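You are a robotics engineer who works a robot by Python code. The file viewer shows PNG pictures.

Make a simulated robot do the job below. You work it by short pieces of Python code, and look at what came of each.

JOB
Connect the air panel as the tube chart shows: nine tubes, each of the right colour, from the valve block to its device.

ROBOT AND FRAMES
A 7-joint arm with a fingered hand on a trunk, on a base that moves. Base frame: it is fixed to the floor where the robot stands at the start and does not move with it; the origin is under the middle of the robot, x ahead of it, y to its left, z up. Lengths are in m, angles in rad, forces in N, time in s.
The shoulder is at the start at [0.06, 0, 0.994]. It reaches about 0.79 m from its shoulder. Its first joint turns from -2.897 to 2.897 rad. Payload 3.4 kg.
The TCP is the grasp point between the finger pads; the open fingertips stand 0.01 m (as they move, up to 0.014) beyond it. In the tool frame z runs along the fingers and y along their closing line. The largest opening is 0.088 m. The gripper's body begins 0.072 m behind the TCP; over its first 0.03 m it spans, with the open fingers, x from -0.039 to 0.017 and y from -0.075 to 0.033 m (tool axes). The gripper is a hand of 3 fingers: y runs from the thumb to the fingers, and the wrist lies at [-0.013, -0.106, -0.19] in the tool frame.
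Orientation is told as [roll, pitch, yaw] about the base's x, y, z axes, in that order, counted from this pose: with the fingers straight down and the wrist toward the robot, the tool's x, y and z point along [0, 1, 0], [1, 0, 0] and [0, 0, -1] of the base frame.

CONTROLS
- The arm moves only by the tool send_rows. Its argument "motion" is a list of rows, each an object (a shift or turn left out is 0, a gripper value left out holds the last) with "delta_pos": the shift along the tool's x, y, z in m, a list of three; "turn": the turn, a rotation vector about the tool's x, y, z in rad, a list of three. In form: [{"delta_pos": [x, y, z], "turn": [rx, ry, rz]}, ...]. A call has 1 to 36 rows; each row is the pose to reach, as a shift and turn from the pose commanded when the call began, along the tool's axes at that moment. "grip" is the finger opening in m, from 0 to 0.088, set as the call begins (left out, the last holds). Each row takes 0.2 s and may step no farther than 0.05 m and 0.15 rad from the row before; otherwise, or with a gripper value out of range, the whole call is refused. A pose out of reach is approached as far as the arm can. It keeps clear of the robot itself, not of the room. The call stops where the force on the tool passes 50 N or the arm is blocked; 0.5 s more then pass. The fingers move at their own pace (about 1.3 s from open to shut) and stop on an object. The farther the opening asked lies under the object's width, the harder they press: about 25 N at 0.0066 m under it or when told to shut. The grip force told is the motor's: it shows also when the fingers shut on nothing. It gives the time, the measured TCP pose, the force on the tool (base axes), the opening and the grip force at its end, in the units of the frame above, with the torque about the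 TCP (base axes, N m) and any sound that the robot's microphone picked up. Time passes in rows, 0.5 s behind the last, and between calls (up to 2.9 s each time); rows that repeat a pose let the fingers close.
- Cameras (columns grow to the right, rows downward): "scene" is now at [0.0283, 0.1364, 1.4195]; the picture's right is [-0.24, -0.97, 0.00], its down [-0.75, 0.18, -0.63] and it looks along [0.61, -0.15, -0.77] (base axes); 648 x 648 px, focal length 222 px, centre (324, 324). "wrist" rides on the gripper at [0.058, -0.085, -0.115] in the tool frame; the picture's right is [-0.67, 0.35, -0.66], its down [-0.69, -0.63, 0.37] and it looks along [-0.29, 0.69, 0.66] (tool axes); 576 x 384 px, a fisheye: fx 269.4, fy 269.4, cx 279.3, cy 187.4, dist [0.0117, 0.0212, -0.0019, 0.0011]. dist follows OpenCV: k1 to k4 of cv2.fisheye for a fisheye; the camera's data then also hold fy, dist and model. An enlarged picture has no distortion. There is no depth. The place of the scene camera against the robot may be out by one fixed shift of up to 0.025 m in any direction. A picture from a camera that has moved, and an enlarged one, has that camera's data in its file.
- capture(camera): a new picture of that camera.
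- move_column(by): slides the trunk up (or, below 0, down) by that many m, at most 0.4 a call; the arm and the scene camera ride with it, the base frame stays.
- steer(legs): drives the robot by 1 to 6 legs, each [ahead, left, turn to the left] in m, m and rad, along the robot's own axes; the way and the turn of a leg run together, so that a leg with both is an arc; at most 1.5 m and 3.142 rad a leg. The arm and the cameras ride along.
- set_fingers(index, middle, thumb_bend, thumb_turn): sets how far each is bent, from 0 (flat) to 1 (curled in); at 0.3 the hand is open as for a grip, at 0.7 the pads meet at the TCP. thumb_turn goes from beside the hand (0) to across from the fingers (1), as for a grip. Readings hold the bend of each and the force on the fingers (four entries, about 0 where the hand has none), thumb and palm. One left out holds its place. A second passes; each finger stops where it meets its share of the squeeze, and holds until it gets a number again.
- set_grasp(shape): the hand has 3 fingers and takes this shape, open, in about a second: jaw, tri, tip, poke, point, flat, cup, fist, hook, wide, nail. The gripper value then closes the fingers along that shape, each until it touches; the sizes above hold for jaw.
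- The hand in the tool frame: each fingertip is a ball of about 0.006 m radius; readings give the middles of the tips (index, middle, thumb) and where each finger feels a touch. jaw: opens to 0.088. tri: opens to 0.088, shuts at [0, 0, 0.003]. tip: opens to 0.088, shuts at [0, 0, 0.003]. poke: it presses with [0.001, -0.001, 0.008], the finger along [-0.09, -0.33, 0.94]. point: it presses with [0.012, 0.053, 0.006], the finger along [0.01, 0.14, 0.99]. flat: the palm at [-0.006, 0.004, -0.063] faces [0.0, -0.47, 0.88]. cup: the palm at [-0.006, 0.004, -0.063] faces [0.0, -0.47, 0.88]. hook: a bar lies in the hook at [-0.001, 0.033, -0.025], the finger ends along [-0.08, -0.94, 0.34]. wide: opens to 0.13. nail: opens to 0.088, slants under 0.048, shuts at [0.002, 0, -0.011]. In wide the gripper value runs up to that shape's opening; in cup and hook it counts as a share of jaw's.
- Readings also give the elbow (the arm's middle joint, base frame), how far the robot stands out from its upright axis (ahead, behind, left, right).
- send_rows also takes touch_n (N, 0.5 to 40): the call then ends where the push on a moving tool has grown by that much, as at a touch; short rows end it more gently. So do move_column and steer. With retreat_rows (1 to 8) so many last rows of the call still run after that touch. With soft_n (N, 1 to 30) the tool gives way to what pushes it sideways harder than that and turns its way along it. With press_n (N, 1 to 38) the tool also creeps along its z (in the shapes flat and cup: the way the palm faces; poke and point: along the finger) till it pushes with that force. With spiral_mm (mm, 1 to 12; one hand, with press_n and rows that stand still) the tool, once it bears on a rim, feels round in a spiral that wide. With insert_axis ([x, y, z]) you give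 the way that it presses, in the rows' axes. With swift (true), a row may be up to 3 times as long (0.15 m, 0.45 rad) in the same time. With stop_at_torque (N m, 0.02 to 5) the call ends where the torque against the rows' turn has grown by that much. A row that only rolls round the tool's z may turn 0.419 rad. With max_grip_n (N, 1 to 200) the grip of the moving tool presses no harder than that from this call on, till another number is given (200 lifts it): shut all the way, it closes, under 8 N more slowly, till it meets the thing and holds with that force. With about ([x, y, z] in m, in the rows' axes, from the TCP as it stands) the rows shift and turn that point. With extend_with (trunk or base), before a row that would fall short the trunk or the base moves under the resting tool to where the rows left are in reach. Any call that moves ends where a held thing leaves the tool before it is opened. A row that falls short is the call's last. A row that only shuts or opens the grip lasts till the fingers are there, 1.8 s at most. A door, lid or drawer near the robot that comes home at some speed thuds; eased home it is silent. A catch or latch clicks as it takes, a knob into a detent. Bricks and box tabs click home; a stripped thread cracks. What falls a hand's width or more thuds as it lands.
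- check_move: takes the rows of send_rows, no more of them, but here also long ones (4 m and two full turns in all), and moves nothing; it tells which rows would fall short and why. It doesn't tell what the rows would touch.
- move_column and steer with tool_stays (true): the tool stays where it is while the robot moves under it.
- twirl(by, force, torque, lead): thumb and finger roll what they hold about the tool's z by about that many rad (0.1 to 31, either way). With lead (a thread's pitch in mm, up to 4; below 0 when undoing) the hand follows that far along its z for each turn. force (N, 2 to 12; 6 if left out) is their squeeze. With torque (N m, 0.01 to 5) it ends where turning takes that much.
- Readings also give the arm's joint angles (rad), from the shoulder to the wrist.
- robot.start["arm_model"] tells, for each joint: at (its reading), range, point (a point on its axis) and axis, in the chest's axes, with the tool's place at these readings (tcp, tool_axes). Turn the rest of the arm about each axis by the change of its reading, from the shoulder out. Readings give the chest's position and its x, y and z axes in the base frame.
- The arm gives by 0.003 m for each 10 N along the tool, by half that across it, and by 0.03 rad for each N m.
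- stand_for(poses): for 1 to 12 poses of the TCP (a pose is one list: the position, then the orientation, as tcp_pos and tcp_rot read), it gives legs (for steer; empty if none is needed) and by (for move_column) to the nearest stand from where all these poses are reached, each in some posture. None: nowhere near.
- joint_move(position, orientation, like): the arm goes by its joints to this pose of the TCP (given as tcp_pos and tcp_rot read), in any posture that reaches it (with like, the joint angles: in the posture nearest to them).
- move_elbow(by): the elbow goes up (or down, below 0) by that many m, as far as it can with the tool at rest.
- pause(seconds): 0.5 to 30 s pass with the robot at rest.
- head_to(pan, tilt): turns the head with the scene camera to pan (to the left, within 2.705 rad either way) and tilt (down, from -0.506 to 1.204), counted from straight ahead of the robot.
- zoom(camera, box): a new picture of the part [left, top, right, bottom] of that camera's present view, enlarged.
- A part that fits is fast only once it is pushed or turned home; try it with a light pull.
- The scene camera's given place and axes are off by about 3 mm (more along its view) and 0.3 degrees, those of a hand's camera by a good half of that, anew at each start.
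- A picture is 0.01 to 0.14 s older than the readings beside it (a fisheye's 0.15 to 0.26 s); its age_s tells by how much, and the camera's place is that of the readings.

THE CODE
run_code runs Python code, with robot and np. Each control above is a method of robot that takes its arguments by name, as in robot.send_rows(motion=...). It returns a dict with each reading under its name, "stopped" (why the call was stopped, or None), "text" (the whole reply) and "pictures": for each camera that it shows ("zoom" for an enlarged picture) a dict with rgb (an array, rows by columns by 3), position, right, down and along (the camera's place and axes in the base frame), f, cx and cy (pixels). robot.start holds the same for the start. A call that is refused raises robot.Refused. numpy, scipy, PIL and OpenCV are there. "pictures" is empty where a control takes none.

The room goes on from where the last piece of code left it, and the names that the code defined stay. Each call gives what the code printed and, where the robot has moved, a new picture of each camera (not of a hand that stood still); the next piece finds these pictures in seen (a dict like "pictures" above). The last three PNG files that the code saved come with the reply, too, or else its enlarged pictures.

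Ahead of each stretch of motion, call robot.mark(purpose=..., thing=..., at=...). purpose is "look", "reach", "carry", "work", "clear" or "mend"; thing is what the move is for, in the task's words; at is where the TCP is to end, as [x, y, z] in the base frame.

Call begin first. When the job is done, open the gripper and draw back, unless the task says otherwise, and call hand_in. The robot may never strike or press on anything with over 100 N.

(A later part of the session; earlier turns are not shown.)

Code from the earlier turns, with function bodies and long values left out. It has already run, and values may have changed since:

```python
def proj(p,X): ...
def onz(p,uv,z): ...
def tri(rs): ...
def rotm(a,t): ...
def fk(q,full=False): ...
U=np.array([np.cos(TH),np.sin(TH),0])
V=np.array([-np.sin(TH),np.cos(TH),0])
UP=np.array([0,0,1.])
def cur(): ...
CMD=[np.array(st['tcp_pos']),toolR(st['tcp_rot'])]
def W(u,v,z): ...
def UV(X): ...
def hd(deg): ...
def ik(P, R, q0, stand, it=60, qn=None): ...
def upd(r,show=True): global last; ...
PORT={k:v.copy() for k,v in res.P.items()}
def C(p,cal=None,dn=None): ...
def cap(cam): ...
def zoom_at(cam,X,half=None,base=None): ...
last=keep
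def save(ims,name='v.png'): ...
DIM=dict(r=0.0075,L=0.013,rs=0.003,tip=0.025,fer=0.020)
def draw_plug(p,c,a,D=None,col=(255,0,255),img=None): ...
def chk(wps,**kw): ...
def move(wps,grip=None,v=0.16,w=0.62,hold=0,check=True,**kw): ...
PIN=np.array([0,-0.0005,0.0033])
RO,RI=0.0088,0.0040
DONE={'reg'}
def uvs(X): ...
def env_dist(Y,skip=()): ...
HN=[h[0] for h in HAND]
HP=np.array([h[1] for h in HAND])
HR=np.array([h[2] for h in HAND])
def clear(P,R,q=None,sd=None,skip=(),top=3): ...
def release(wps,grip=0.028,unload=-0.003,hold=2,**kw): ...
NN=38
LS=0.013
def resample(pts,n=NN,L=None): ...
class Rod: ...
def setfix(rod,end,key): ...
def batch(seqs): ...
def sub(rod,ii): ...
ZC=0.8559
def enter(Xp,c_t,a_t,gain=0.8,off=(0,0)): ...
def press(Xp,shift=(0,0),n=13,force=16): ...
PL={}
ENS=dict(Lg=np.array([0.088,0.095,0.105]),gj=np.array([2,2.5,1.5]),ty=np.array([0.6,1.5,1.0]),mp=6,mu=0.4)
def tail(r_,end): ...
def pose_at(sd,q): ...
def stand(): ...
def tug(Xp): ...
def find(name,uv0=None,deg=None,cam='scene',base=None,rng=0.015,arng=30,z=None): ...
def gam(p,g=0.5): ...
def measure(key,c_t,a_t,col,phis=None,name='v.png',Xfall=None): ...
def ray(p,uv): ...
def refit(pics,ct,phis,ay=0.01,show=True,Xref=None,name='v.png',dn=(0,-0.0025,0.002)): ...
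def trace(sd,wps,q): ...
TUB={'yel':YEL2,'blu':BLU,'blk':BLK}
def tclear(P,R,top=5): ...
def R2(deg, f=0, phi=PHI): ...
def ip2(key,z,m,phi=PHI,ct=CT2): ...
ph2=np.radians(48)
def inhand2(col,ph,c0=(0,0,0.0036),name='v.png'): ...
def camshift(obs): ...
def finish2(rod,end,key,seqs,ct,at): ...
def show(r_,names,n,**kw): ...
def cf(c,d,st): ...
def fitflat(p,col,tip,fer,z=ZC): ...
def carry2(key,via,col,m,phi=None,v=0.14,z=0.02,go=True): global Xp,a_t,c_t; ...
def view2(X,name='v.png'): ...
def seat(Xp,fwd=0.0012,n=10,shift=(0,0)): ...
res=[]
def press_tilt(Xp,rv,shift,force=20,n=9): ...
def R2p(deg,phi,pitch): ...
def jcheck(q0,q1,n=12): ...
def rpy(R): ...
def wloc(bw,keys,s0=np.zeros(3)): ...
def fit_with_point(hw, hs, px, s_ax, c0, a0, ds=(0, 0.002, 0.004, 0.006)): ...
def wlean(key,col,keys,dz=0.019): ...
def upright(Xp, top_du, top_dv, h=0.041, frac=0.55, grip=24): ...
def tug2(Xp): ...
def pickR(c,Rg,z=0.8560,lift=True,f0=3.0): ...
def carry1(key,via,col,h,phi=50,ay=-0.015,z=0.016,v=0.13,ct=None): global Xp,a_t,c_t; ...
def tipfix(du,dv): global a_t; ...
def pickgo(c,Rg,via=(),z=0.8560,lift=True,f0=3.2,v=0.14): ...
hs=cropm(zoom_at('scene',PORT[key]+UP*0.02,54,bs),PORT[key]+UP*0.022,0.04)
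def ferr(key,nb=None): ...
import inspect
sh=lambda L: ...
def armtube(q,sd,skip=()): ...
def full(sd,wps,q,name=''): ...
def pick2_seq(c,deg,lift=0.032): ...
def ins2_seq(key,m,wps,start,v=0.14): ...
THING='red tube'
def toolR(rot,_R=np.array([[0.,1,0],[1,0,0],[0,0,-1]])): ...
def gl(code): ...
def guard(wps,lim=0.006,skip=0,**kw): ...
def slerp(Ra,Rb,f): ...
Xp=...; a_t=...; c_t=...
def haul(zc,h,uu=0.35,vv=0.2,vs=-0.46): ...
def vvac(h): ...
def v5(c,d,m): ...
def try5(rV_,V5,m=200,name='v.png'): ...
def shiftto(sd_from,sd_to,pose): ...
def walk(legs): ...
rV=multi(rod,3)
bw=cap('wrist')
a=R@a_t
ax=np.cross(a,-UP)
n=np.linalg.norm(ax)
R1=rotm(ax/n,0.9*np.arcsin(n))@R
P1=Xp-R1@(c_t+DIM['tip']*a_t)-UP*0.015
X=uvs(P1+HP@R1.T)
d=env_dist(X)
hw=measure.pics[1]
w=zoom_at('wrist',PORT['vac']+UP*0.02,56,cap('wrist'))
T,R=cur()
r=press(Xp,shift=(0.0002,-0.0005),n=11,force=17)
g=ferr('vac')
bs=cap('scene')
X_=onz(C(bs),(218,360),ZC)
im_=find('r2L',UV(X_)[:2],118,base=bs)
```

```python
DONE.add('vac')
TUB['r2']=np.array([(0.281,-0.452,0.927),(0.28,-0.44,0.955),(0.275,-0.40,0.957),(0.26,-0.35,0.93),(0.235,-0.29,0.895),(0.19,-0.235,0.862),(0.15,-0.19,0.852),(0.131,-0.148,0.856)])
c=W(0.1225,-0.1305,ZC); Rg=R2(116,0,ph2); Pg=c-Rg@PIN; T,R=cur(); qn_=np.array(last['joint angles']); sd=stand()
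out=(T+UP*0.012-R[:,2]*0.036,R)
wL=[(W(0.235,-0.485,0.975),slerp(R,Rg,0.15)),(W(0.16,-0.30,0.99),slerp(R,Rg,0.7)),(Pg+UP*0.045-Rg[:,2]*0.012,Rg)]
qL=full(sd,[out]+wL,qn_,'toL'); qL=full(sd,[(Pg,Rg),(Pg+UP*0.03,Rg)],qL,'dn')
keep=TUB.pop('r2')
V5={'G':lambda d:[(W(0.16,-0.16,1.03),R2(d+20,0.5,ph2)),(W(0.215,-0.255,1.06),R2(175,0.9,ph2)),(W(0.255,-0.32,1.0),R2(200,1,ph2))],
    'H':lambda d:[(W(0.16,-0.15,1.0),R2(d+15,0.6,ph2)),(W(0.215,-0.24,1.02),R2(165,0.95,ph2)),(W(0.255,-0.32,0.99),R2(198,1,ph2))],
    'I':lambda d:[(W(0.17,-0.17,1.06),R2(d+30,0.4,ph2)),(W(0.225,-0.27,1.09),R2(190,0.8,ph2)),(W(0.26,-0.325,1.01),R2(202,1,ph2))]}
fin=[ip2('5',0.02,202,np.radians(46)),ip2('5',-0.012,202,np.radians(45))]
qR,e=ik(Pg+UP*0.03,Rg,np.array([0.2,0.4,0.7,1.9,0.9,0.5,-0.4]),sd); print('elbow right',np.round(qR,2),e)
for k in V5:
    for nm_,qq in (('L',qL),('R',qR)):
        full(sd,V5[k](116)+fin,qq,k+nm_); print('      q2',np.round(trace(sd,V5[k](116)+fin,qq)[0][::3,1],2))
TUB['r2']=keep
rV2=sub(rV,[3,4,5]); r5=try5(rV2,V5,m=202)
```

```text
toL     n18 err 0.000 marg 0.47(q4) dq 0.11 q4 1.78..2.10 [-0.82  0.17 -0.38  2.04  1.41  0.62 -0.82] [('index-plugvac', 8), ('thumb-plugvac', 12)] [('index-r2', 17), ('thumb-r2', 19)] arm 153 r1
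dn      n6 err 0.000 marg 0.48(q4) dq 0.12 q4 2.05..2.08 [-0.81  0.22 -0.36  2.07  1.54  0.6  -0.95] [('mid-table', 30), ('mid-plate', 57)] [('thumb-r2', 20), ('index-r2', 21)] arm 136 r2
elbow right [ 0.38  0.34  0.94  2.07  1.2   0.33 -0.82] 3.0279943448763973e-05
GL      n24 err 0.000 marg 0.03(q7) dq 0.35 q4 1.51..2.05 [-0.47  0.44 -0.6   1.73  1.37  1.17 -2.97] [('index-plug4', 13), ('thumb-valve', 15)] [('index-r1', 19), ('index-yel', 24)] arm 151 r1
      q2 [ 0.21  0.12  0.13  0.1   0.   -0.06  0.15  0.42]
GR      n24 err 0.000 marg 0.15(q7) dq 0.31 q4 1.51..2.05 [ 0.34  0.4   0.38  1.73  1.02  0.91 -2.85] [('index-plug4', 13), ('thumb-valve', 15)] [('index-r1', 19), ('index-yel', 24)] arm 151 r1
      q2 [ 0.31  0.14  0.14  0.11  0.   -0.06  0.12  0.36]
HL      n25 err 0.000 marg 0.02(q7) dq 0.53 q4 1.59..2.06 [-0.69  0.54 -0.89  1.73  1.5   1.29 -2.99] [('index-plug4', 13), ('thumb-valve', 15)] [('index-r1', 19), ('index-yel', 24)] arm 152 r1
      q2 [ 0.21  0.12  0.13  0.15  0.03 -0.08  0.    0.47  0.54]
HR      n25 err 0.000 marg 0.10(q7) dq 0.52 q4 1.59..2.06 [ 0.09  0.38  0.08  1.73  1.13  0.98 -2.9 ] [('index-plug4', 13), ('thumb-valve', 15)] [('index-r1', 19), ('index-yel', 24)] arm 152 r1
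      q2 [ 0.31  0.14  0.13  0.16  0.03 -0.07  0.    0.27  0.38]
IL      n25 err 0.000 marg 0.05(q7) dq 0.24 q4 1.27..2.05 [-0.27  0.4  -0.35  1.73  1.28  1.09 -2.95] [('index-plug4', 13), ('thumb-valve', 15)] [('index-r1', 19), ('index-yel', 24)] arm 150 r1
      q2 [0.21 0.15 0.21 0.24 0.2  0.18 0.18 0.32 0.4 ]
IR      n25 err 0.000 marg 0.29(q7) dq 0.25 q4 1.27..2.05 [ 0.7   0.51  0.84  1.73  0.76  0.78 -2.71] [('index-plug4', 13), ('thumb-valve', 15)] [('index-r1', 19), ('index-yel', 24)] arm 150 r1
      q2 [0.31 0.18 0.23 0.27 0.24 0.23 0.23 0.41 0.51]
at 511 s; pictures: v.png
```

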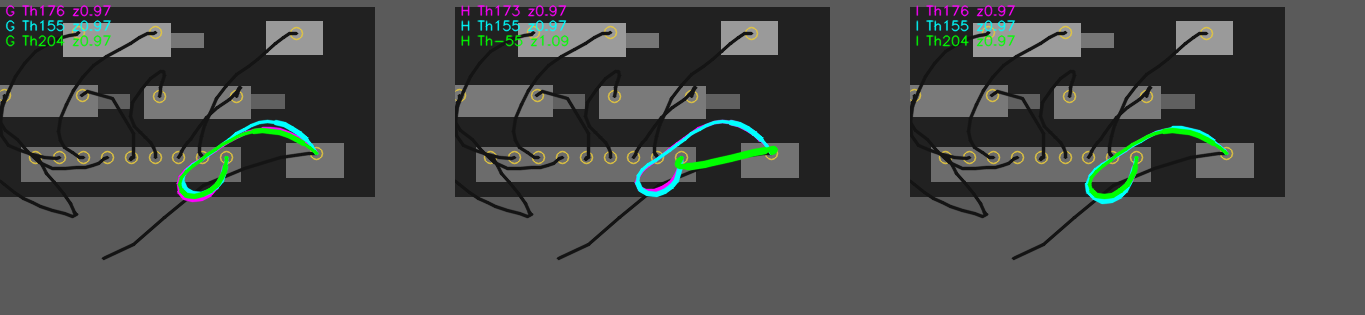

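```python
pts=[UV(PORT['vac'])+[0,0,-0.012],UV(PORT['vac'])+[0,0,0.0128]]+list(TUB['r2'])+[np.array([0.1225,-0.1305,0.856]),np.array([0.1137,-0.1125,0.856])]
x0=resample(pts); print(np.linalg.norm(np.diff(x0,axis=0),axis=1).sum(),NN*LS-LS)
rr_=Rod(x0,B=6,Lg=np.tile(ENS['Lg'],2),gj=np.tile(ENS['gj'],2),ty=np.tile(ENS['ty'],2),mp=6,mu=0.4); rr_.Th=np.array([0,0,0,0.6,0.6,0.6]); rr_.posts=[UV(PORT[k]) for k in DONE if k!='vac']+[np.array([0.367,-0.338,1.03]),np.array([0.28,-0.288,0.99])]
setfix(rr_,0,'vac'); far=(W(0,-1,1.3),Rg); rr_.run(batch([[far]*6]*6)); print(np.round(tail(rr_,1)[0],3))
V5={'B':lambda d:[(W(0.16,-0.15,1.08),R2(d,0.5,ph2)),(W(0.21,-0.25,1.13),R2(150,1,ph2)),(W(0.26,-0.32,1.02),R2(195,1,ph2))],
    'F':lambda d:[(W(0.13,-0.15,1.05),R2(d+25,0.6,ph2)),(W(0.14,-0.25,1.1),R2(180,1,ph2)),(W(0.24,-0.32,1.03),R2(200,1,ph2))],
    'J':lambda d:[(W(0.16,-0.135,1.06),R2(d+10,0.65,ph2)),(W(0.21,-0.21,1.13),R2(160,1,ph2)),(W(0.25,-0.31,1.06),R2(195,1,ph2))],
    'K':lambda d:[(W(0.15,-0.125,1.0),R2(d+5,0.7,ph2)),(W(0.19,-0.17,1.07),R2(145,1,ph2)),(W(0.245,-0.3,1.04),R2(192,1,ph2))],
    'L':lambda d:[(W(0.16,-0.15,1.11),R2(d+15,0.5,ph2)),(W(0.215,-0.25,1.2),R2(170,0.95,ph2)),(W(0.26,-0.32,1.08),R2(200,1,ph2))],
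    'M':lambda d:[(W(0.15,-0.125,1.02),R2(d+15,0.7,ph2)),(W(0.18,-0.19,1.1),R2(165,1,ph2)),(W(0.235,-0.305,1.06),R2(198,1,ph2))]}
r5=try5(rr_,V5,m=202)
keep=TUB.pop('r2')
for k in V5:
    for nm_,qq in (('L',qL),('R',qR)): full(sd,V5[k](116)+fin,qq,k+nm_)
TUB['r2']=keep
```

```text
0.4774525597141592 0.481
[[ 0.12  -0.128  0.856]
 [ 0.119 -0.128  0.856]
 [ 0.119 -0.128  0.856]
 [ 0.119 -0.128  0.856]
 [ 0.119 -0.129  0.856]
 [ 0.119 -0.129  0.856]]
BL      n28 err 0.000 marg 0.51(q4) dq 0.37 q4 1.24..2.06 [-2.2  -0.76 -1.91  1.73  0.27  0.66 -2.39] [('index-plug4', 13), ('thumb-valve', 15)] [('index-r1', 19), ('index-yel', 25)] arm 152 r1
BR      n28 err 0.000 marg 0.09(q7) dq 0.40 q4 1.24..2.06 [ 0.03  0.38  0.    1.73  1.16  1.   -2.91] [('index-plug4', 13), ('thumb-valve', 15)] [('index-r1', 19), ('index-yel', 25)] arm 152 r1
FL      n27 err 0.000 marg 0.50(q2) dq 0.28 q4 1.54..2.06 [-2.14 -0.97 -1.71  1.73 -0.16  0.65 -2.09] [('index-plug4', 13), ('thumb-valve', 15)] [('index-r1', 19), ('mid-r1', 25)] arm 152 r1
FR      n27 err 0.000 marg 0.07(q7) dq 0.27 q4 1.54..2.06 [-0.16  0.39 -0.22  1.73  1.23  1.06 -2.93] [('index-plug4', 13), ('thumb-valve', 15)] [('index-r1', 19), ('mid-r1', 25)] arm 152 r1
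JL      n28 err 0.000 marg 0.02(q7) dq 0.41 q4 1.28..2.06 [-0.62  0.5  -0.79  1.73  1.45  1.24 -2.98] [('index-plug4', 13), ('thumb-valve', 15)] [('index-r1', 19), ('index-yel', 25)] arm 152 r1
JR      n28 err 0.000 marg 0.11(q7) dq 0.44 q4 1.28..2.06 [ 0.14  0.38  0.14  1.73  1.11  0.97 -2.89] [('index-plug4', 13), ('thumb-valve', 15)] [('index-r1', 19), ('index-yel', 25)] arm 152 r1
KL      n28 err 0.000 marg 0.47(q2) dq 0.42 q4 1.44..2.06 [-2.13 -0.99 -1.69  1.73 -0.21  0.66 -2.05] [('index-plug4', 13), ('thumb-valve', 15)] [('index-r1', 19), ('index-yel', 21)] arm 152 r1
KR      n28 err 0.000 marg 0.06(q7) dq 0.60 q4 1.44..2.06 [-0.19  0.39 -0.25  1.73  1.25  1.07 -2.94] [('index-plug4', 13), ('thumb-valve', 15)] [('index-r1', 19), ('index-yel', 21)] arm 152 r1
LL      n29 err 0.000 marg 0.05(q7) dq 0.28 q4 1.04..2.06 [-0.35  0.41 -0.45  1.73  1.31  1.12 -2.96] [('index-plug4', 13), ('thumb-valve', 15)] [('index-r1', 19), ('index-yel', 25)] arm 152 r1
LR      n29 err 0.000 marg 0.21(q7) dq 0.29 q4 1.04..2.06 [ 0.53  0.44  0.62  1.73  0.91  0.85 -2.79] [('index-plug4', 13), ('thumb-valve', 15)] [('index-r1', 19), ('index-yel', 25)] arm 152 r1
ML      n28 err 0.000 marg 0.51(q4) dq 0.38 q4 1.46..2.06 [-2.14 -0.94 -1.74  1.73 -0.1   0.65 -2.13] [('index-plug4', 13), ('thumb-valve', 15)] [('index-r1', 19), ('index-yel', 22)] arm 152 r1
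MR      n28 err 0.000 marg 0.07(q7) dq 0.49 q4 1.46..2.06 [-0.17  0.39 -0.23  1.73  1.24  1.06 -2.94] [('index-plug4', 13), ('thumb-valve', 15)] [('index-r1', 19), ('index-yel', 22)] arm 152 r1
at 511 s; pictures: v.png
```

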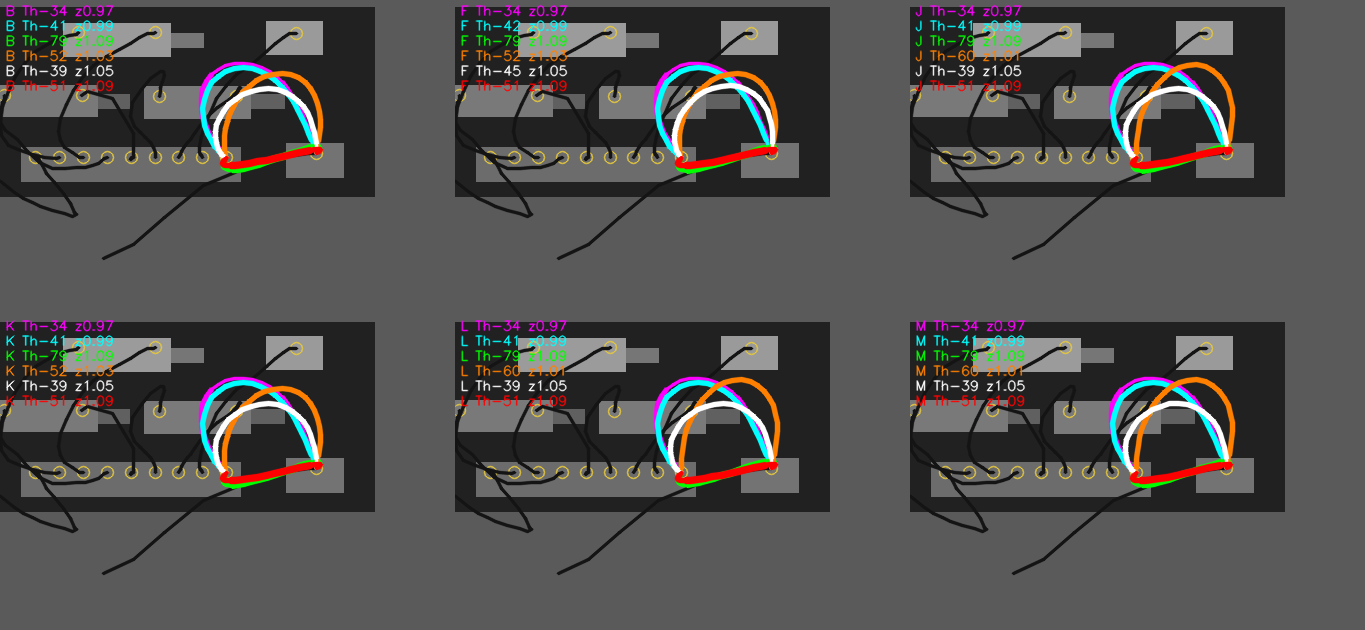

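```python
qo,e=ik(out[0],out[1],qn_,sd); Ph_=Pg+UP*0.05-Rg[:,2]*0.012
for seed in ([0.2,0.4,0.7,1.9,0.9,0.5,-0.4],[0,0.3,0.5,2,1.2,0.4,-0.8]):
    qR,e=ik(Ph_,Rg,np.array(seed),sd); print(np.round(qR,2))
    for f in np.linspace(0,1,9):
        qq=qo+(qR-qo)*f; P,R_=pose_at(sd,qq); print('%.2f'%f,np.round(UV(P),3),[(k,round(d*1000)) for k,d in clear(P,R_,qq,sd,top=2)],tclear(P,R_,1))
```

```text
[ 0.35  0.23  0.88  2.04  1.13  0.44 -0.68]
0.00 [ 0.276 -0.486  0.935] [('index-plugvac', 37), ('thumb-plugvac', 38)] [('index-r2', 40)]
0.12 [ 0.273 -0.441  0.916] [('index-plugvac', -6), ('mid-plugvac', 12)] [('index-r2', 2)]
0.25 [ 0.265 -0.393  0.904] [('palm-plugvac', -13), ('mid-plugvac', -4)] [('palm-r2', -10)]
0.38 [ 0.252 -0.345  0.898] [('palm-plugvac', 0), ('palm-vac', 4)] [('palm-r2', 5)]
0.50 [ 0.234 -0.298  0.898] [('mid-valve', 2), ('index-valve', 3)] [('palm-r2', -13)]
0.62 [ 0.211 -0.253  0.901] [('index-plug4', 0), ('mid-plug4', 4)] [('palm-r2', -9)]
0.75 [ 0.186 -0.211  0.906] [('mid-plug3B', 24), ('mid-valve', 25)] [('palm-r2', 25)]
0.88 [ 0.158 -0.174  0.912] [('mid-valve', 49), ('index-valve', 51)] [('index-k1', 50)]
1.00 [ 0.127 -0.139  0.917] [('mid-table', 78), ('mid-valve', 79)] [('index-yel', 31)]
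[ 0.03  0.17  0.52  2.04  1.24  0.51 -0.74]
0.00 [ 0.276 -0.486  0.935] [('index-plugvac', 37), ('thumb-plugvac', 38)] [('index-r2', 40)]
0.12 [ 0.274 -0.44   0.923] [('index-plugvac', -2), ('mid-plugvac', 12)] [('index-r2', 0)]
0.25 [ 0.267 -0.392  0.914] [('palm-plugvac', -10), ('mid-plugvac', -2)] [('palm-r2', -9)]
0.38 [ 0.254 -0.344  0.91 ] [('palm-plugvac', 5), ('index-valve', 18)] [('palm-r2', -8)]
0.50 [ 0.237 -0.297  0.909] [('index-plug4', 8), ('index-valve', 15)] [('palm-r2', -23)]
0.62 [ 0.215 -0.252  0.91 ] [('index-plug4', 5), ('mid-plug4', 6)] [('index-r1', 0)]
0.75 [ 0.189 -0.211  0.912] [('mid-plug3B', 25), ('index-plug3B', 29)] [('index-k2', 28)]
0.88 [ 0.159 -0.173  0.915] [('mid-valve', 52), ('index-valve', 54)] [('index-k1', 49)]
1.00 [ 0.127 -0.139  0.917] [('mid-table', 78), ('mid-valve', 79)] [('index-yel', 31)]
at 511 s; pictures: none, as the robot has not moved
```

```python
r=release(None,grip=0.026,unload=-0.002)
full(stand(),wL,np.array(last['joint angles']),'toL')
if guard(wL):
    robot.mark(purpose='reach',thing=THING,at=[float(x) for x in Pg])
    r=move(wL,hold=2)
    if r and not r['stopped']:
        PL['r2L']=(c,hd(116)); i1=find('r2L',cam='wrist',rng=0.01,arng=12); cw=PL['r2L']; i2=find('r2L',rng=0.01,arng=12); save([i1,i2])
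```

```text
t 513.1 stop: None | uvz [ 0.2781 -0.4863  0.9367] rot [ 1.13   0.031 -0.028] F [0.4, -0.7, 0.1] T [-0.01, -0.01, -0.01] w 0.027 gf 0.0
   q [-0.12  0.56 -0.73  1.78  1.72  1.33 -0.8 ] elb [-0.06 -0.47  1.15] {"joints allow a turn about the tool's z of": [1.92, -1.92], 'stops so far': '1, the hardest at 69 N'}
toL     n17 err 0.000 marg 0.47(q4) dq 0.10 q4 1.79..2.10 [-0.8   0.17 -0.37  2.04  1.4   0.62 -0.82] [('index-plugvac', 39), ('thumb-plugvac', 42)] [('index-yel', 31), ('index-r2', 41)] arm 153 r1
   guard 54 mm vac
17 rows: every row is in reach
t 516.9 stop: None | uvz [ 0.1258 -0.1388  0.9128] rot [ 0.738 -0.002  0.563] F [0.2, -0.1, -0.1] T [-0.03, 0.02, 0.0] w 0.027 gf 0.1
   q [-0.73  0.16 -0.28  2.05  1.4   0.61 -0.82] elb [-0.15 -0.42  1.2 ] {'mean force': [0.13, 0.36, 0.31], "joints allow a turn about the tool's z of": [0.175, -2.793], 'stops so far': '1, the hardest at 69 N'}
   err mm [-1.8  0.5  0.5] rad 0.0054
r2L 0.28 fit c [ 0.1201 -0.129   0.8559] a [-0.5412  0.8409 -0.    ] deg 122.8 n [[('b', 35), ('s', 29), ('f', 7)]] cost 10.1  
r2L 0.94 fit c [ 0.1245 -0.1296  0.8559] a [-0.439   0.8985 -0.    ] deg 116.0 n [[('b', 114), ('s', 32), ('f', 17)]] cost 2.3
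at 517 s; pictures: scene, wrist, v.png
```

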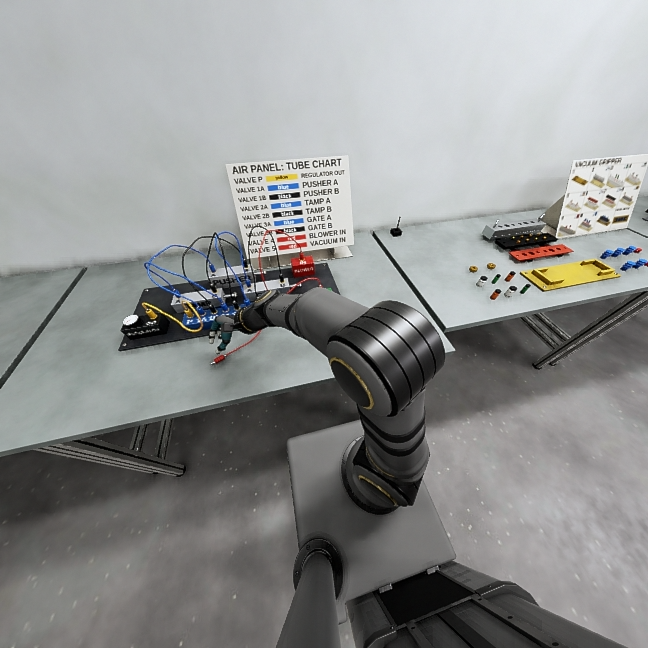

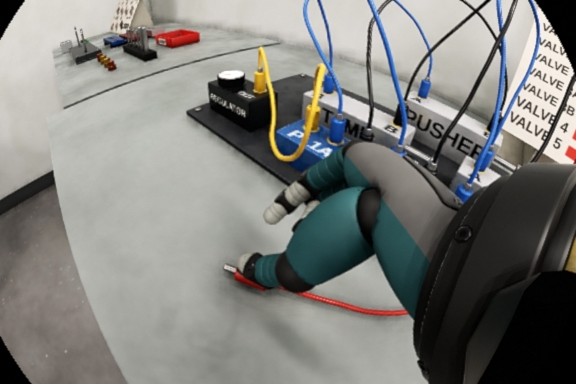

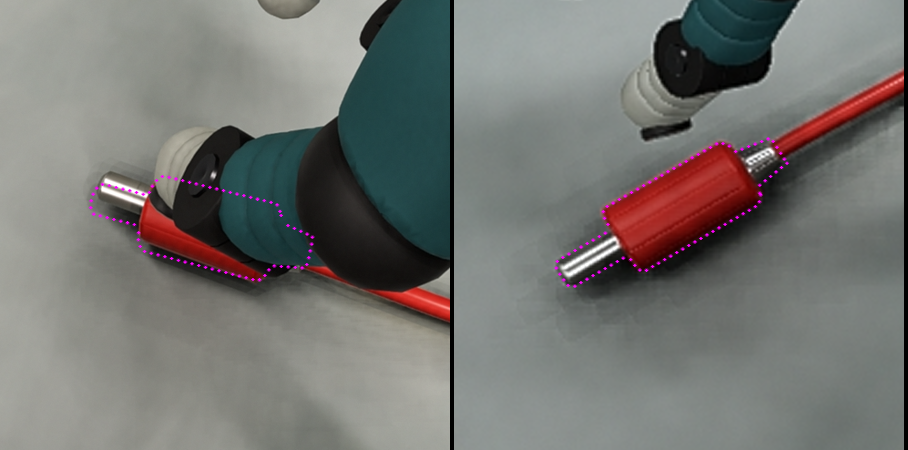

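```python
c=W(0.1217,-0.130,ZC); DEST=PORT['5']+UP*0.015
r=pickgo(c,R2(116,0,ph2),z=0.8562)
c_t,a_t=inhand2('r',(-54,-48,-42))
TUB.pop('r2',None); m=202; wps=V5['L'](116)+[ip2('5',0.02,m,np.radians(46),ct=c_t)]
full(stand(),wps+[ip2('5',-0.012,m,np.radians(45),ct=c_t)],np.array(last['joint angles']),'v5'); print(chk(wps+[ip2('5',-0.012,m,np.radians(45),ct=c_t)]))
```

```text
t 518.6 stop: None | uvz [ 0.1231 -0.1325  0.8598] rot [0.727 0.    0.564] F [0.3, -0.6, 0.9] T [-0.04, 0.01, -0.01] w 0.027 gf 0.1
   q [-0.79  0.29 -0.33  2.09  1.68  0.61 -1.1 ] elb [-0.13 -0.4   1.19] {'touch': [None, None, [-0.0048, -0.021, 0.0098]], "joints allow a turn about the tool's z of": [0.175, -2.793], 'stops so far': '1, the hardest at 69 N'}
[0.0, 0.1, 0.0, 0.0, 0.6, 0.1] plug in tool [-0.0005 -0.0002  0.0048]
t 519.9 stop: None | uvz [ 0.1236 -0.1321  0.8597] rot [0.727 0.    0.564] F [-0.2, -1.4, 2.7] T [-0.05, 0.02, 0.01] w 0.01 gf 10.2
   q [-0.79  0.29 -0.33  2.09  1.68  0.61 -1.1 ] elb [-0.13 -0.39  1.19] {'mean force': [0.05, -0.41, 2.64], 'touch': [[0.0007, 0.0046, 0.0033], None, [-0.0006, -0.0101, 0.004]], "joints allow a turn about the tool's z of": [0.175, -2.793], 'stops so far': '1, the hardest at 69 N'}
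[8.1, 0.1, 0.1, 0.0, 10.7, 0.0] [[0.0012, 0.0085, 0.0033], [-0.0069, -0.0029, -0.042], [0.0016, -0.0142, 0.0029]]
t 521.4 stop: None | uvz [ 0.1235 -0.1329  0.8905] rot [0.727 0.    0.564] F [-0.5, -0.2, 0.3] T [0.01, 0.0, 0.01] w 0.01 gf 4.3
   q [-0.8   0.21 -0.34  2.07  1.52  0.59 -0.93] elb [-0.15 -0.41  1.2 ] {'touch': [[0.0001, 0.0051, 0.0047], None, [-0.0002, -0.0092, 0.0023]], "joints allow a turn about the tool's z of": [0.175, -3.142], 'stops so far': '1, the hardest at 69 N'}
[4.6, 0.0, 0.1, 0.1, 4.7, 0.0] [[0.0011, 0.0087, 0.0032], [-0.0067, -0.0019, -0.0476], [-0.0002, -0.0144, 0.0018]]
   phi -48.6 ay -0.038 [ 0.0007 -0.0009  0.0025] score 202
   phi -48.7 ay -0.039 [ 0.0007 -0.0009  0.0025] score 203
   phi -48.8 ay -0.040 [ 0.0007 -0.0009  0.0025] score 203
v5      n29 err 0.000 marg 0.05(q7) dq 0.28 q4 1.03..2.06 [-0.35  0.42 -0.44  1.72  1.31  1.12 -2.95] [('index-plug4', 10), ('thumb-valve', 15)] [('index-r1', 16), ('mid-r1', 23)] arm 154 r1
29 rows: every row is in reach
True
at 521 s; pictures: scene, wrist, v.png
```

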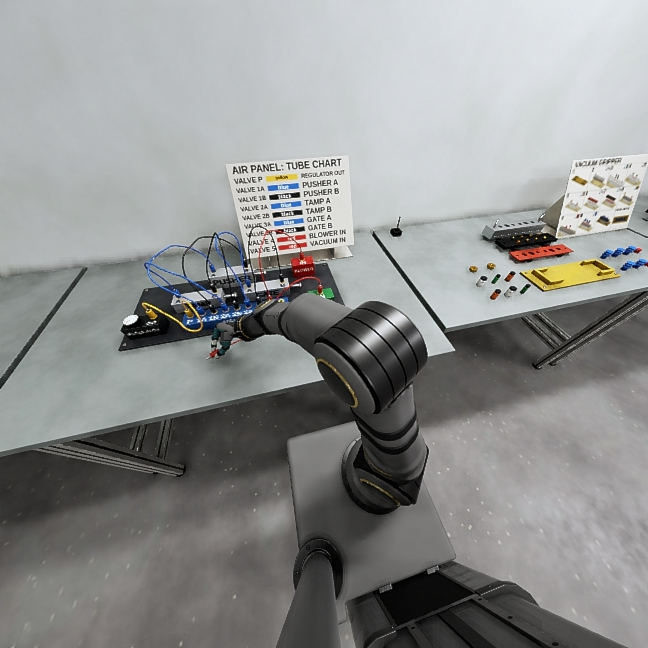

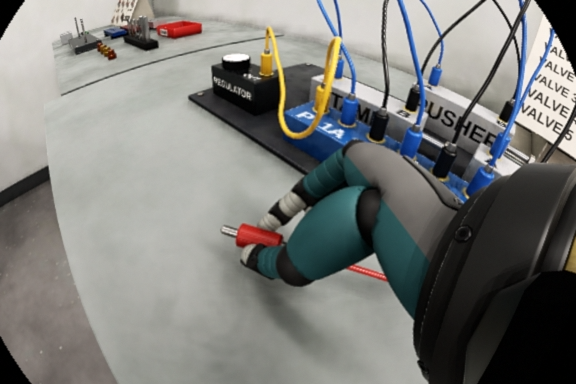

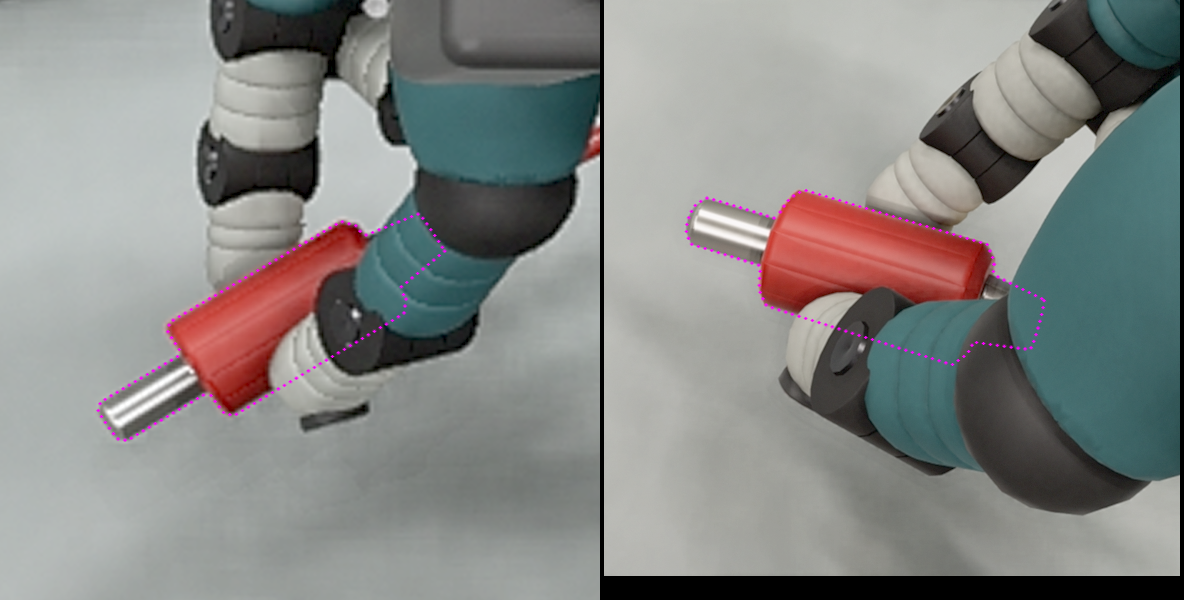

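```python
V5n={'N':lambda d:[(W(0.16,-0.152,1.09),R2(d+15,0.52,ph2)),(W(0.22,-0.255,1.16),R2(172,0.95,ph2)),(W(0.26,-0.32,1.06),R2(200,1,ph2))],
     'O':lambda d:[(W(0.165,-0.15,1.08),R2(d+18,0.58,ph2)),(W(0.225,-0.245,1.15),R2(176,0.95,ph2)),(W(0.26,-0.32,1.05),R2(200,1,ph2))]}
r5=try5(rr_,V5n,m=202)
for k in V5n: full(stand(),V5n[k](116)+fin,np.array(last['joint angles']),k)
```

```text
N       n27 err 0.000 marg 0.04(q7) dq 0.32 q4 1.21..2.06 [-0.39  0.42 -0.5   1.73  1.33  1.14 -2.96] [('index-plug4', 13), ('thumb-valve', 15)] [('index-r1', 19), ('mid-r1', 25)] arm 154 r1
O       n27 err 0.000 marg 0.04(q7) dq 0.32 q4 1.26..2.06 [-0.36  0.42 -0.47  1.73  1.32  1.13 -2.96] [('index-plug4', 13), ('thumb-valve', 15)] [('index-r1', 19), ('mid-r1', 25)] arm 154 r1
at 521 s; pictures: v.png
```

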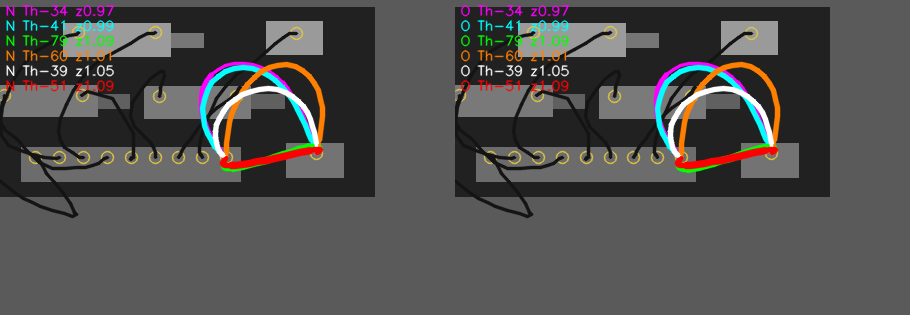

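```python
m=203; Ph,Rh=ip2('5',0.02,m,np.radians(46),ct=np.array([0.002,-0.0015,0.0035])); wps=V5n['N'](116)+[(Ph,Rh)]
if guard(wps):
    robot.mark(purpose='carry',thing=THING,at=[float(x) for x in Ph-UP*0.032])
    r=move(wps,grip=0.0,hold=2,v=0.14,max_grip_n=12); print(r['finger forces'],r['fingertips'])
    if r and not r['stopped']: c_t,a_t,Xp=measure('5',c_t+[0.002,-0.001,0.001],a_t,'r',phis=(-30,-38,-46,-53))
```

```text
guard 45 mm plug4
28 rows: every row is in reach
t 527.4 stop: None | uvz [ 0.2728 -0.3219  0.9369] rot [-0.803  0.001  2.078] F [0.8, 0.5, 1.0] T [0.01, 0.02, 0.01] w 0.009 gf 5.3
   q [-0.49  0.39 -0.62  1.7   1.32  1.2  -2.91] elb [-0.09 -0.43  1.18] {'mean force': [0.43, 0.15, -0.73], 'touch': [[-0.0003, 0.0058, 0.0038], None, [0.0016, -0.0093, 0.0022]], "joints allow a turn about the tool's z of": [1.571, -2.094], 'stops so far': '1, the hardest at 69 N'}
   err mm [-0.3  0.8 -2. ] rad 0.0026
[5.1, 0.0, 0.0, 0.1, 5.1, 0.1] [[-0.0002, 0.0088, 0.0039], [-0.0074, -0.0017, -0.0481], [0.0012, -0.0137, 0.002]]
scene ring offset uv mm [2.  0.8] score 16.1
wrist ring offset uv mm [-1.7 -0.5] score 26.3
   phi -52.2 ay 0.018 [ 0.0013 -0.0027  0.0039] score 64
   phi -51.8 ay 0.022 [ 0.0017 -0.0033  0.0031] score 78
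   phi -52.2 ay 0.019 [ 0.0014 -0.0029  0.0036] score 80
tip-port mm [-0.1 -0.5 18.5] centre [ 2.5  0.2 43. ] tilt [-6.1 -1.5]
at 527 s; pictures: scene, wrist, v.png
```

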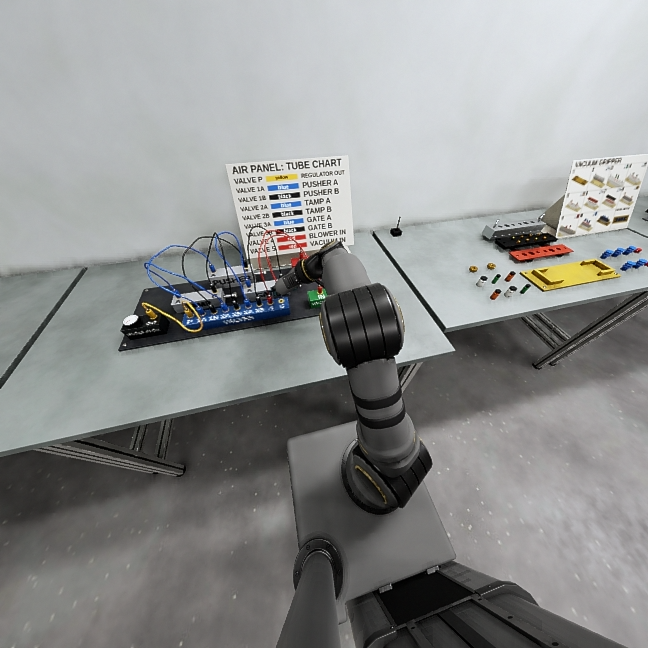

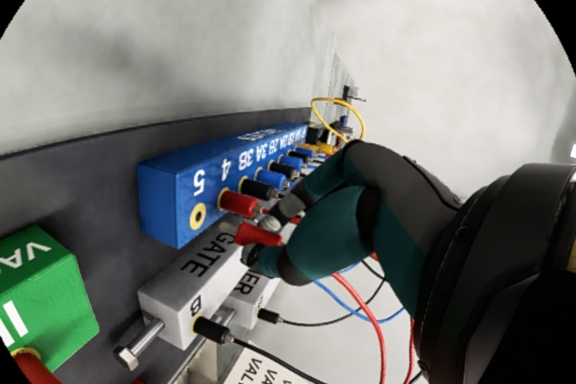

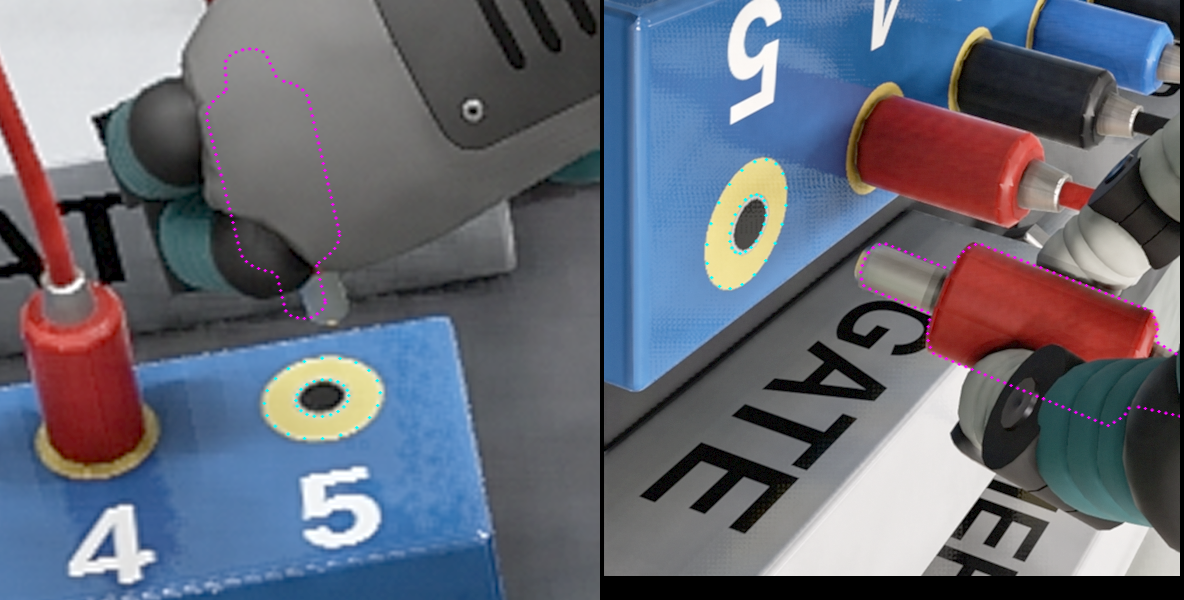

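```python
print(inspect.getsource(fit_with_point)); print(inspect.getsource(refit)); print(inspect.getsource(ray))
hs,hw=measure.pics
Xt,res=tri([ray(C(hs),(325,309)),ray(C(hw),(866-604,266))]); print('tip-port',np.round((UV(Xt)-UV(Xp))*1000,1),res)
```

```text
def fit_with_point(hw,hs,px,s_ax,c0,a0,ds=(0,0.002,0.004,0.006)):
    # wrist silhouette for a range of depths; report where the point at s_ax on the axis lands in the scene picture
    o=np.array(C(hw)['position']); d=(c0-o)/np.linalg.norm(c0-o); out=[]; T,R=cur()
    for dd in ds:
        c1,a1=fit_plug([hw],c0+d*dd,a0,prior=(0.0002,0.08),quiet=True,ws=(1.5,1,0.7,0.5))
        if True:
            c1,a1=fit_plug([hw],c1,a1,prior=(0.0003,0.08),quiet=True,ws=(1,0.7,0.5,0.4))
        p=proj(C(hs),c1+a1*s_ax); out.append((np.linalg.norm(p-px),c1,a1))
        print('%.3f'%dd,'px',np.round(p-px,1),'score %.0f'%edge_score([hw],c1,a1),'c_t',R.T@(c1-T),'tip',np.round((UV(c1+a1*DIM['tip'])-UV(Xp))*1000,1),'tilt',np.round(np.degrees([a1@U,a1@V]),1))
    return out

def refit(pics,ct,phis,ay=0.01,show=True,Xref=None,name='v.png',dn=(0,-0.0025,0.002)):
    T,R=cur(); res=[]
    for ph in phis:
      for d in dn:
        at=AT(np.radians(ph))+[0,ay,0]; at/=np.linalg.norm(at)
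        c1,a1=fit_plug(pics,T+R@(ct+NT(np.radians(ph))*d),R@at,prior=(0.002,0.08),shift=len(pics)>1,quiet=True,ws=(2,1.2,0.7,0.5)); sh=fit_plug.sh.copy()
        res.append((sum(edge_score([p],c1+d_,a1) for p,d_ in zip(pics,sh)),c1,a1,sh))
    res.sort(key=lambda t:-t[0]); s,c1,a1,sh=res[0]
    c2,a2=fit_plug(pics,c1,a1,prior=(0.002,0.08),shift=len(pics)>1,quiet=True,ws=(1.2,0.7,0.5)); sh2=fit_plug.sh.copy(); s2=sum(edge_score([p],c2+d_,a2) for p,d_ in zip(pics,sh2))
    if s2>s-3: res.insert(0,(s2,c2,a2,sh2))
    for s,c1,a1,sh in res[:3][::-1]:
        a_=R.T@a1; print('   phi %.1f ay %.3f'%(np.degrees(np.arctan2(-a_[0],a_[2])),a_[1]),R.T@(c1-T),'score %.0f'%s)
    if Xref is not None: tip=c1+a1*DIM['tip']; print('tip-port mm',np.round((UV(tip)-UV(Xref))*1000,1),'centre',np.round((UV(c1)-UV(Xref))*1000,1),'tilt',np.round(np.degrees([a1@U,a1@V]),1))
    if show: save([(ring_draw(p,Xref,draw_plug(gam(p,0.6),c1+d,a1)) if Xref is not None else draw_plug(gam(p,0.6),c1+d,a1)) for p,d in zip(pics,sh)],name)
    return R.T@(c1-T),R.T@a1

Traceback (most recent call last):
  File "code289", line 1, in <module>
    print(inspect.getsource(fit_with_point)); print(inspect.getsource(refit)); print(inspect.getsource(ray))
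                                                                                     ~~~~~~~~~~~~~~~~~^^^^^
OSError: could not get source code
at 527 s; pictures: none, as the robot has not moved
```

```python
hs,hw=measure.pics
Xt,res=tri([ray(C(hs),(325,309)),ray(C(hw),(866-604,266))]); print('tip-port',np.round((UV(Xt)-UV(Xp))*1000,1),res)
T,R=cur(); print('tips mid',(np.array(last['fingertips'][0])+np.array(last['fingertips'][2]))/2)
best=[]
for ay in (0.02,-0.03,-0.08,-0.12):
    a0=a_t.copy(); a0[1]=ay; a0/=np.linalg.norm(a0); print('ay',ay)
    best+=fit_with_point(hw,hs,np.array([325,309]),DIM['tip'],T+R@c_t,R@a0,ds=(0,-0.0015,-0.003))
```

```text
tip-port [-1.4 -3.2 19.4] [np.float64(0.00013082386462039908), np.float64(0.00013082386462061915)]
tips mid [ 0.0005 -0.0024  0.0029]
ay 0.02
0.000 px [-16.3   0.9] score 78 c_t [ 0.0014 -0.0029  0.0036] tip [-0.3 -0.7 18.5] tilt [-6.5 -2. ]
-0.002 px [-12.5   0.5] score 78 c_t [ 0.0018 -0.0037  0.0026] tip [-0.7 -1.3 18.9] tilt [-6.  -0.9]
-0.003 px [-9.4 -0.5] score 76 c_t [ 0.0023 -0.0045  0.0015] tip [-1.1 -1.8 19.3] tilt [-5.1  0.7]
ay -0.03
0.000 px [-16.3   0.9] score 78 c_t [ 0.0014 -0.0029  0.0036] tip [-0.3 -0.7 18.5] tilt [-6.5 -2. ]
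-0.002 px [-12.4   0.5] score 78 c_t [ 0.0018 -0.0037  0.0026] tip [-0.7 -1.3 18.9] tilt [-6.  -0.9]
-0.003 px [-9.2 -0.5] score 76 c_t [ 0.0023 -0.0045  0.0015] tip [-1.1 -1.8 19.3] tilt [-5.2  0.6]
ay -0.08
0.000 px [-16.2   1. ] score 77 c_t [ 0.0014 -0.0029  0.0036] tip [-0.3 -0.7 18.5] tilt [-6.5 -2.1]
-0.002 px [-12.4   0.5] score 79 c_t [ 0.0018 -0.0037  0.0026] tip [-0.7 -1.3 18.9] tilt [-6.  -0.9]
-0.003 px [-9.  -0.5] score 76 c_t [ 0.0023 -0.0045  0.0015] tip [-1.1 -1.9 19.3] tilt [-5.2  0.5]
ay -0.12
0.000 px [-16.4   0.9] score 78 c_t [ 0.0014 -0.0029  0.0036] tip [-0.3 -0.7 18.5] tilt [-6.5 -2. ]
-0.002 px [-12.3   0.5] score 79 c_t [ 0.0018 -0.0037  0.0026] tip [-0.7 -1.3 18.9] tilt [-6.  -0.9]
-0.003 px [-6.5 -0.1] score 78 c_t [ 0.0022 -0.0045  0.0015] tip [-1.3 -2.2 19.4] tilt [-5.8 -0.3]
at 527 s; pictures: none, as the robot has not moved
```

```python
T,R=cur(); c_t=np.array([0.002,-0.0041,0.002]); a=(Xt-(T+R@c_t)); print(np.linalg.norm(a)); a/=np.linalg.norm(a); a_t=R.T@a; c_t=R.T@(Xt-a*DIM['tip']-T); print(c_t,a_t,np.degrees([a@U,a@V]))
ax=np.cross(a,-UP); n=np.linalg.norm(ax); qn_=np.array(last['joint angles'])
for gain in (0.3,0.5,0.8):
    for yw_ in (0,-4):
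        R1=rotm(UP,np.radians(yw_))@rotm(ax/n,gain*np.arcsin(n))@R; P1=Xp-R1@(c_t+DIM['tip']*a_t); P2=Xp-R1@c_t+UP*0.011
        wp=[(P1+UP*0.011,R1),(P1-UP*0.004,R1),(P2+UP*0.009,R1),(P2,R1)]; full(stand(),wp,qn_,'g%.1f y%d'%(gain,yw_))
```

```text
0.0246242453858619
[ 0.0019 -0.0041  0.002 ] [ 0.8062 -0.0136  0.5914] [-6.7757 -3.7614]
g0.3 y0 n3 err 0.000 marg 0.00(q7) dq 0.49 q4 1.72..1.77 [ 0.15  0.38  0.15  1.77  1.18  0.96 -3.  ] [('index-plug4', 10), ('thumb-valve', 13)] [('index-r1', 16), ('mid-r1', 25)] arm 166 r1
g0.3 y-4 n3 err 0.000 marg 0.00(q7) dq 0.34 q4 1.73..1.82 [ 0.07  0.34  0.07  1.82  1.25  0.91 -3.  ] [('index-plug4', 8), ('thumb-valve', 13)] [('index-r1', 13), ('mid-r1', 23)] arm 165 r1
g0.5 y0 n3 err 0.000 marg 0.00(q7) dq 0.82 q4 1.73..1.79 [ 0.43  0.41  0.47  1.79  1.1   0.87 -3.  ] [('index-plug4', 11), ('thumb-valve', 13)] [('index-r1', 16), ('mid-r1', 25)] arm 168 r1
g0.5 y-4 n4 err 0.000 marg 0.00(q7) dq 0.62 q4 1.72..1.84 [ 0.44  0.37  0.49  1.84  1.15  0.8  -3.  ] [('index-plug4', 9), ('thumb-valve', 13)] [('index-r1', 14), ('mid-r1', 23)] arm 167 r1
g0.8 y0 n4 err 0.000 marg 0.00(q7) dq 0.98 q4 1.72..1.82 [ 0.71  0.49  0.82  1.82  0.98  0.76 -3.  ] [('index-plug4', 11), ('thumb-valve', 13)] [('index-r1', 17), ('mid-r1', 27)] arm 171 r1
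g0.8 y-4 n4 err 0.000 marg 0.00(q7) dq 0.80 q4 1.73..1.87 [ 0.76  0.47  0.87  1.87  1.03  0.67 -3.  ] [('index-plug4', 9), ('thumb-valve', 13)] [('index-r1', 15), ('mid-r1', 25)] arm 171 r1
at 527 s; pictures: none, as the robot has not moved
```

```python
R1=rotm(ax/n,0.8*np.arcsin(n))@R; P1=Xp-R1@(c_t+DIM['tip']*a_t); P2=Xp-R1@c_t+UP*0.011
wp=[(P1+UP*0.011,R1),(P1-UP*0.004,R1),(P2+UP*0.009,R1),(P2,R1)]; sd=stand()
def slide(sd0,sd1,q):
    for f in np.linspace(0,1,20): q,e=ik(T,R,q,tuple(np.array(sd0)+(np.array(sd1)-np.array(sd0))*f))
    return q
for nm_,d in (('down.05',(0,0,-0.05)),('down.10',(0,0,-0.10)),('right.05',(0,-0.05,0)),('right.1',(0,-0.1,0))):
    dd=d[0]*U+d[1]*V; s1=(sd[0]+dd[0],sd[1]+dd[1],sd[2],sd[3]+d[2]); q_=slide(sd,s1,qn_); print(np.round(q_,2)); full(s1,wp,q_,nm_)
for q3_ in (0,0.5,0.9):
    q_,e=ik(T,R,np.array([q3_*0.85,0.4,q3_,1.7,1.1,1.0,-2.8]),sd); Rb_=rotm(UP,sd[2]); print(np.round(q_,2),'elbow',UV(fk(q_,True)[2][3]@Rb_.T+np.array([sd[0],sd[1],sd[3]]))); full(sd,wp,q_,'elb')
print(UV(last['elbow']))
```

```text
[-0.54  0.35 -0.68  1.59  1.26  1.26 -2.76]
down.05 n4 err 0.000 marg 0.01(q7) dq 0.22 q4 1.62..1.76 [-0.16  0.29 -0.23  1.76  1.29  1.08 -2.99] [('index-plug4', 11), ('thumb-valve', 13)] [('index-r1', 17), ('mid-r1', 27)] arm 171 r1
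[-0.55  0.33 -0.71  1.46  1.21  1.32 -2.62]
down.10 n4 err 0.000 marg 0.14(q7) dq 0.12 q4 1.49..1.66 [-0.54  0.28 -0.67  1.66  1.32  1.21 -2.86] [('index-plug4', 11), ('thumb-valve', 13)] [('index-r1', 17), ('mid-r1', 27)] arm 171 r1
[-0.59  0.41 -0.6   1.67  1.35  1.1  -2.84]
right.05 n4 err 0.000 marg 0.00(q7) dq 0.63 q4 1.70..1.81 [ 0.52  0.47  0.72  1.81  1.08  0.69 -3.  ] [('index-plug4', 11), ('thumb-valve', 13)] [('index-r1', 17), ('mid-r1', 27)] arm 171 r1
[-0.68  0.43 -0.58  1.63  1.37  1.01 -2.78]
right.1 n4 err 0.000 marg 0.00(q7) dq 0.87 q4 1.66..1.77 [ 0.24  0.45  0.55  1.77  1.2   0.64 -3.  ] [('index-plug4', 11), ('thumb-valve', 13)] [('index-r1', 17), ('mid-r1', 27)] arm 171 r1
[ 0.03  0.34  0.01  1.69  1.12  1.04 -2.84] elbow [-0.0977 -0.4667  1.1841]
elb     n4 err 0.000 marg 0.00(q7) dq 0.39 q4 1.71..1.82 [ 0.71  0.49  0.82  1.82  0.98  0.76 -3.  ] [('index-plug4', 11), ('thumb-valve', 13)] [('index-r1', 17), ('mid-r1', 27)] arm 171 r1
[ 0.39  0.37  0.45  1.69  0.97  0.95 -2.78] elbow [-0.0973 -0.4965  1.1817]
elb     n4 err 0.000 marg 0.02(q7) dq 0.20 q4 1.71..1.82 [ 0.76  0.52  0.88  1.82  0.94  0.73 -2.98] [('index-plug4', 11), ('thumb-valve', 13)] [('index-r1', 17), ('mid-r1', 27)] arm 171 r1
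[ 0.62  0.43  0.74  1.69  0.83  0.88 -2.7 ] elbow [-0.0959 -0.5209  1.1762]
elb     n4 err 0.000 marg 0.07(q7) dq 0.15 q4 1.71..1.82 [ 0.83  0.56  0.97  1.82  0.86  0.7  -2.93] [('index-plug4', 11), ('thumb-valve', 13)] [('index-r1', 17), ('mid-r1', 27)] arm 171 r1
[-0.0938 -0.4256  1.1815]
at 527 s; pictures: none, as the robot has not moved
```

```python
robot.mark(purpose='carry',thing=THING,at=[float(x) for x in P2])
r=upd(robot.move_column(by=-0.10,tool_stays=True)); CMD[:]=cur()
c_t0,a_t0=c_t.copy(),a_t.copy()
c_t,a_t,Xp=measure('5',c_t,a_t,'r',phis=(-50,-54))
hs,hw=measure.pics; T,R=cur()
print('old model tip px',proj(C(hs),T+R@(c_t0+DIM['tip']*a_t0)),proj(C(hw),T+R@(c_t0+DIM['tip']*a_t0)))
```

```text
t 529.4 stop: None | uvz [ 0.2723 -0.3241  0.9388] rot [-0.806 -0.005  2.077] F [0.2, 0.2, -0.1] T [0.02, 0.03, 0.0] w 0.0091 gf 5.3
   q [-0.54  0.32 -0.7   1.47  1.21  1.32 -2.62] elb [-0.12 -0.43  1.09] {'touch': [[0.0, 0.0059, 0.0043], None, [0.0007, -0.009, 0.0018]], 'stops so far': '1, the hardest at 69 N'}
scene ring offset uv mm [2.9 0.8] score 16.3
wrist ring offset uv mm [-0.9  1.1] score 23.3
   phi -52.6 ay 0.012 [ 0.0013 -0.0016  0.005 ] score 90
   phi -50.5 ay -0.039 [ 0.0013 -0.0012  0.0053] score 90
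   phi -50.9 ay -0.047 [ 0.0012 -0.001   0.0054] score 89
tip-port mm [ 0.3 -3.  19.2] centre [ 1.7 -1.3 43.8] tilt [-3.4 -4. ]
old model tip px [342.391  306.7864] [266.1476 263.5686]
at 529 s; pictures: scene, wrist, v.png
```

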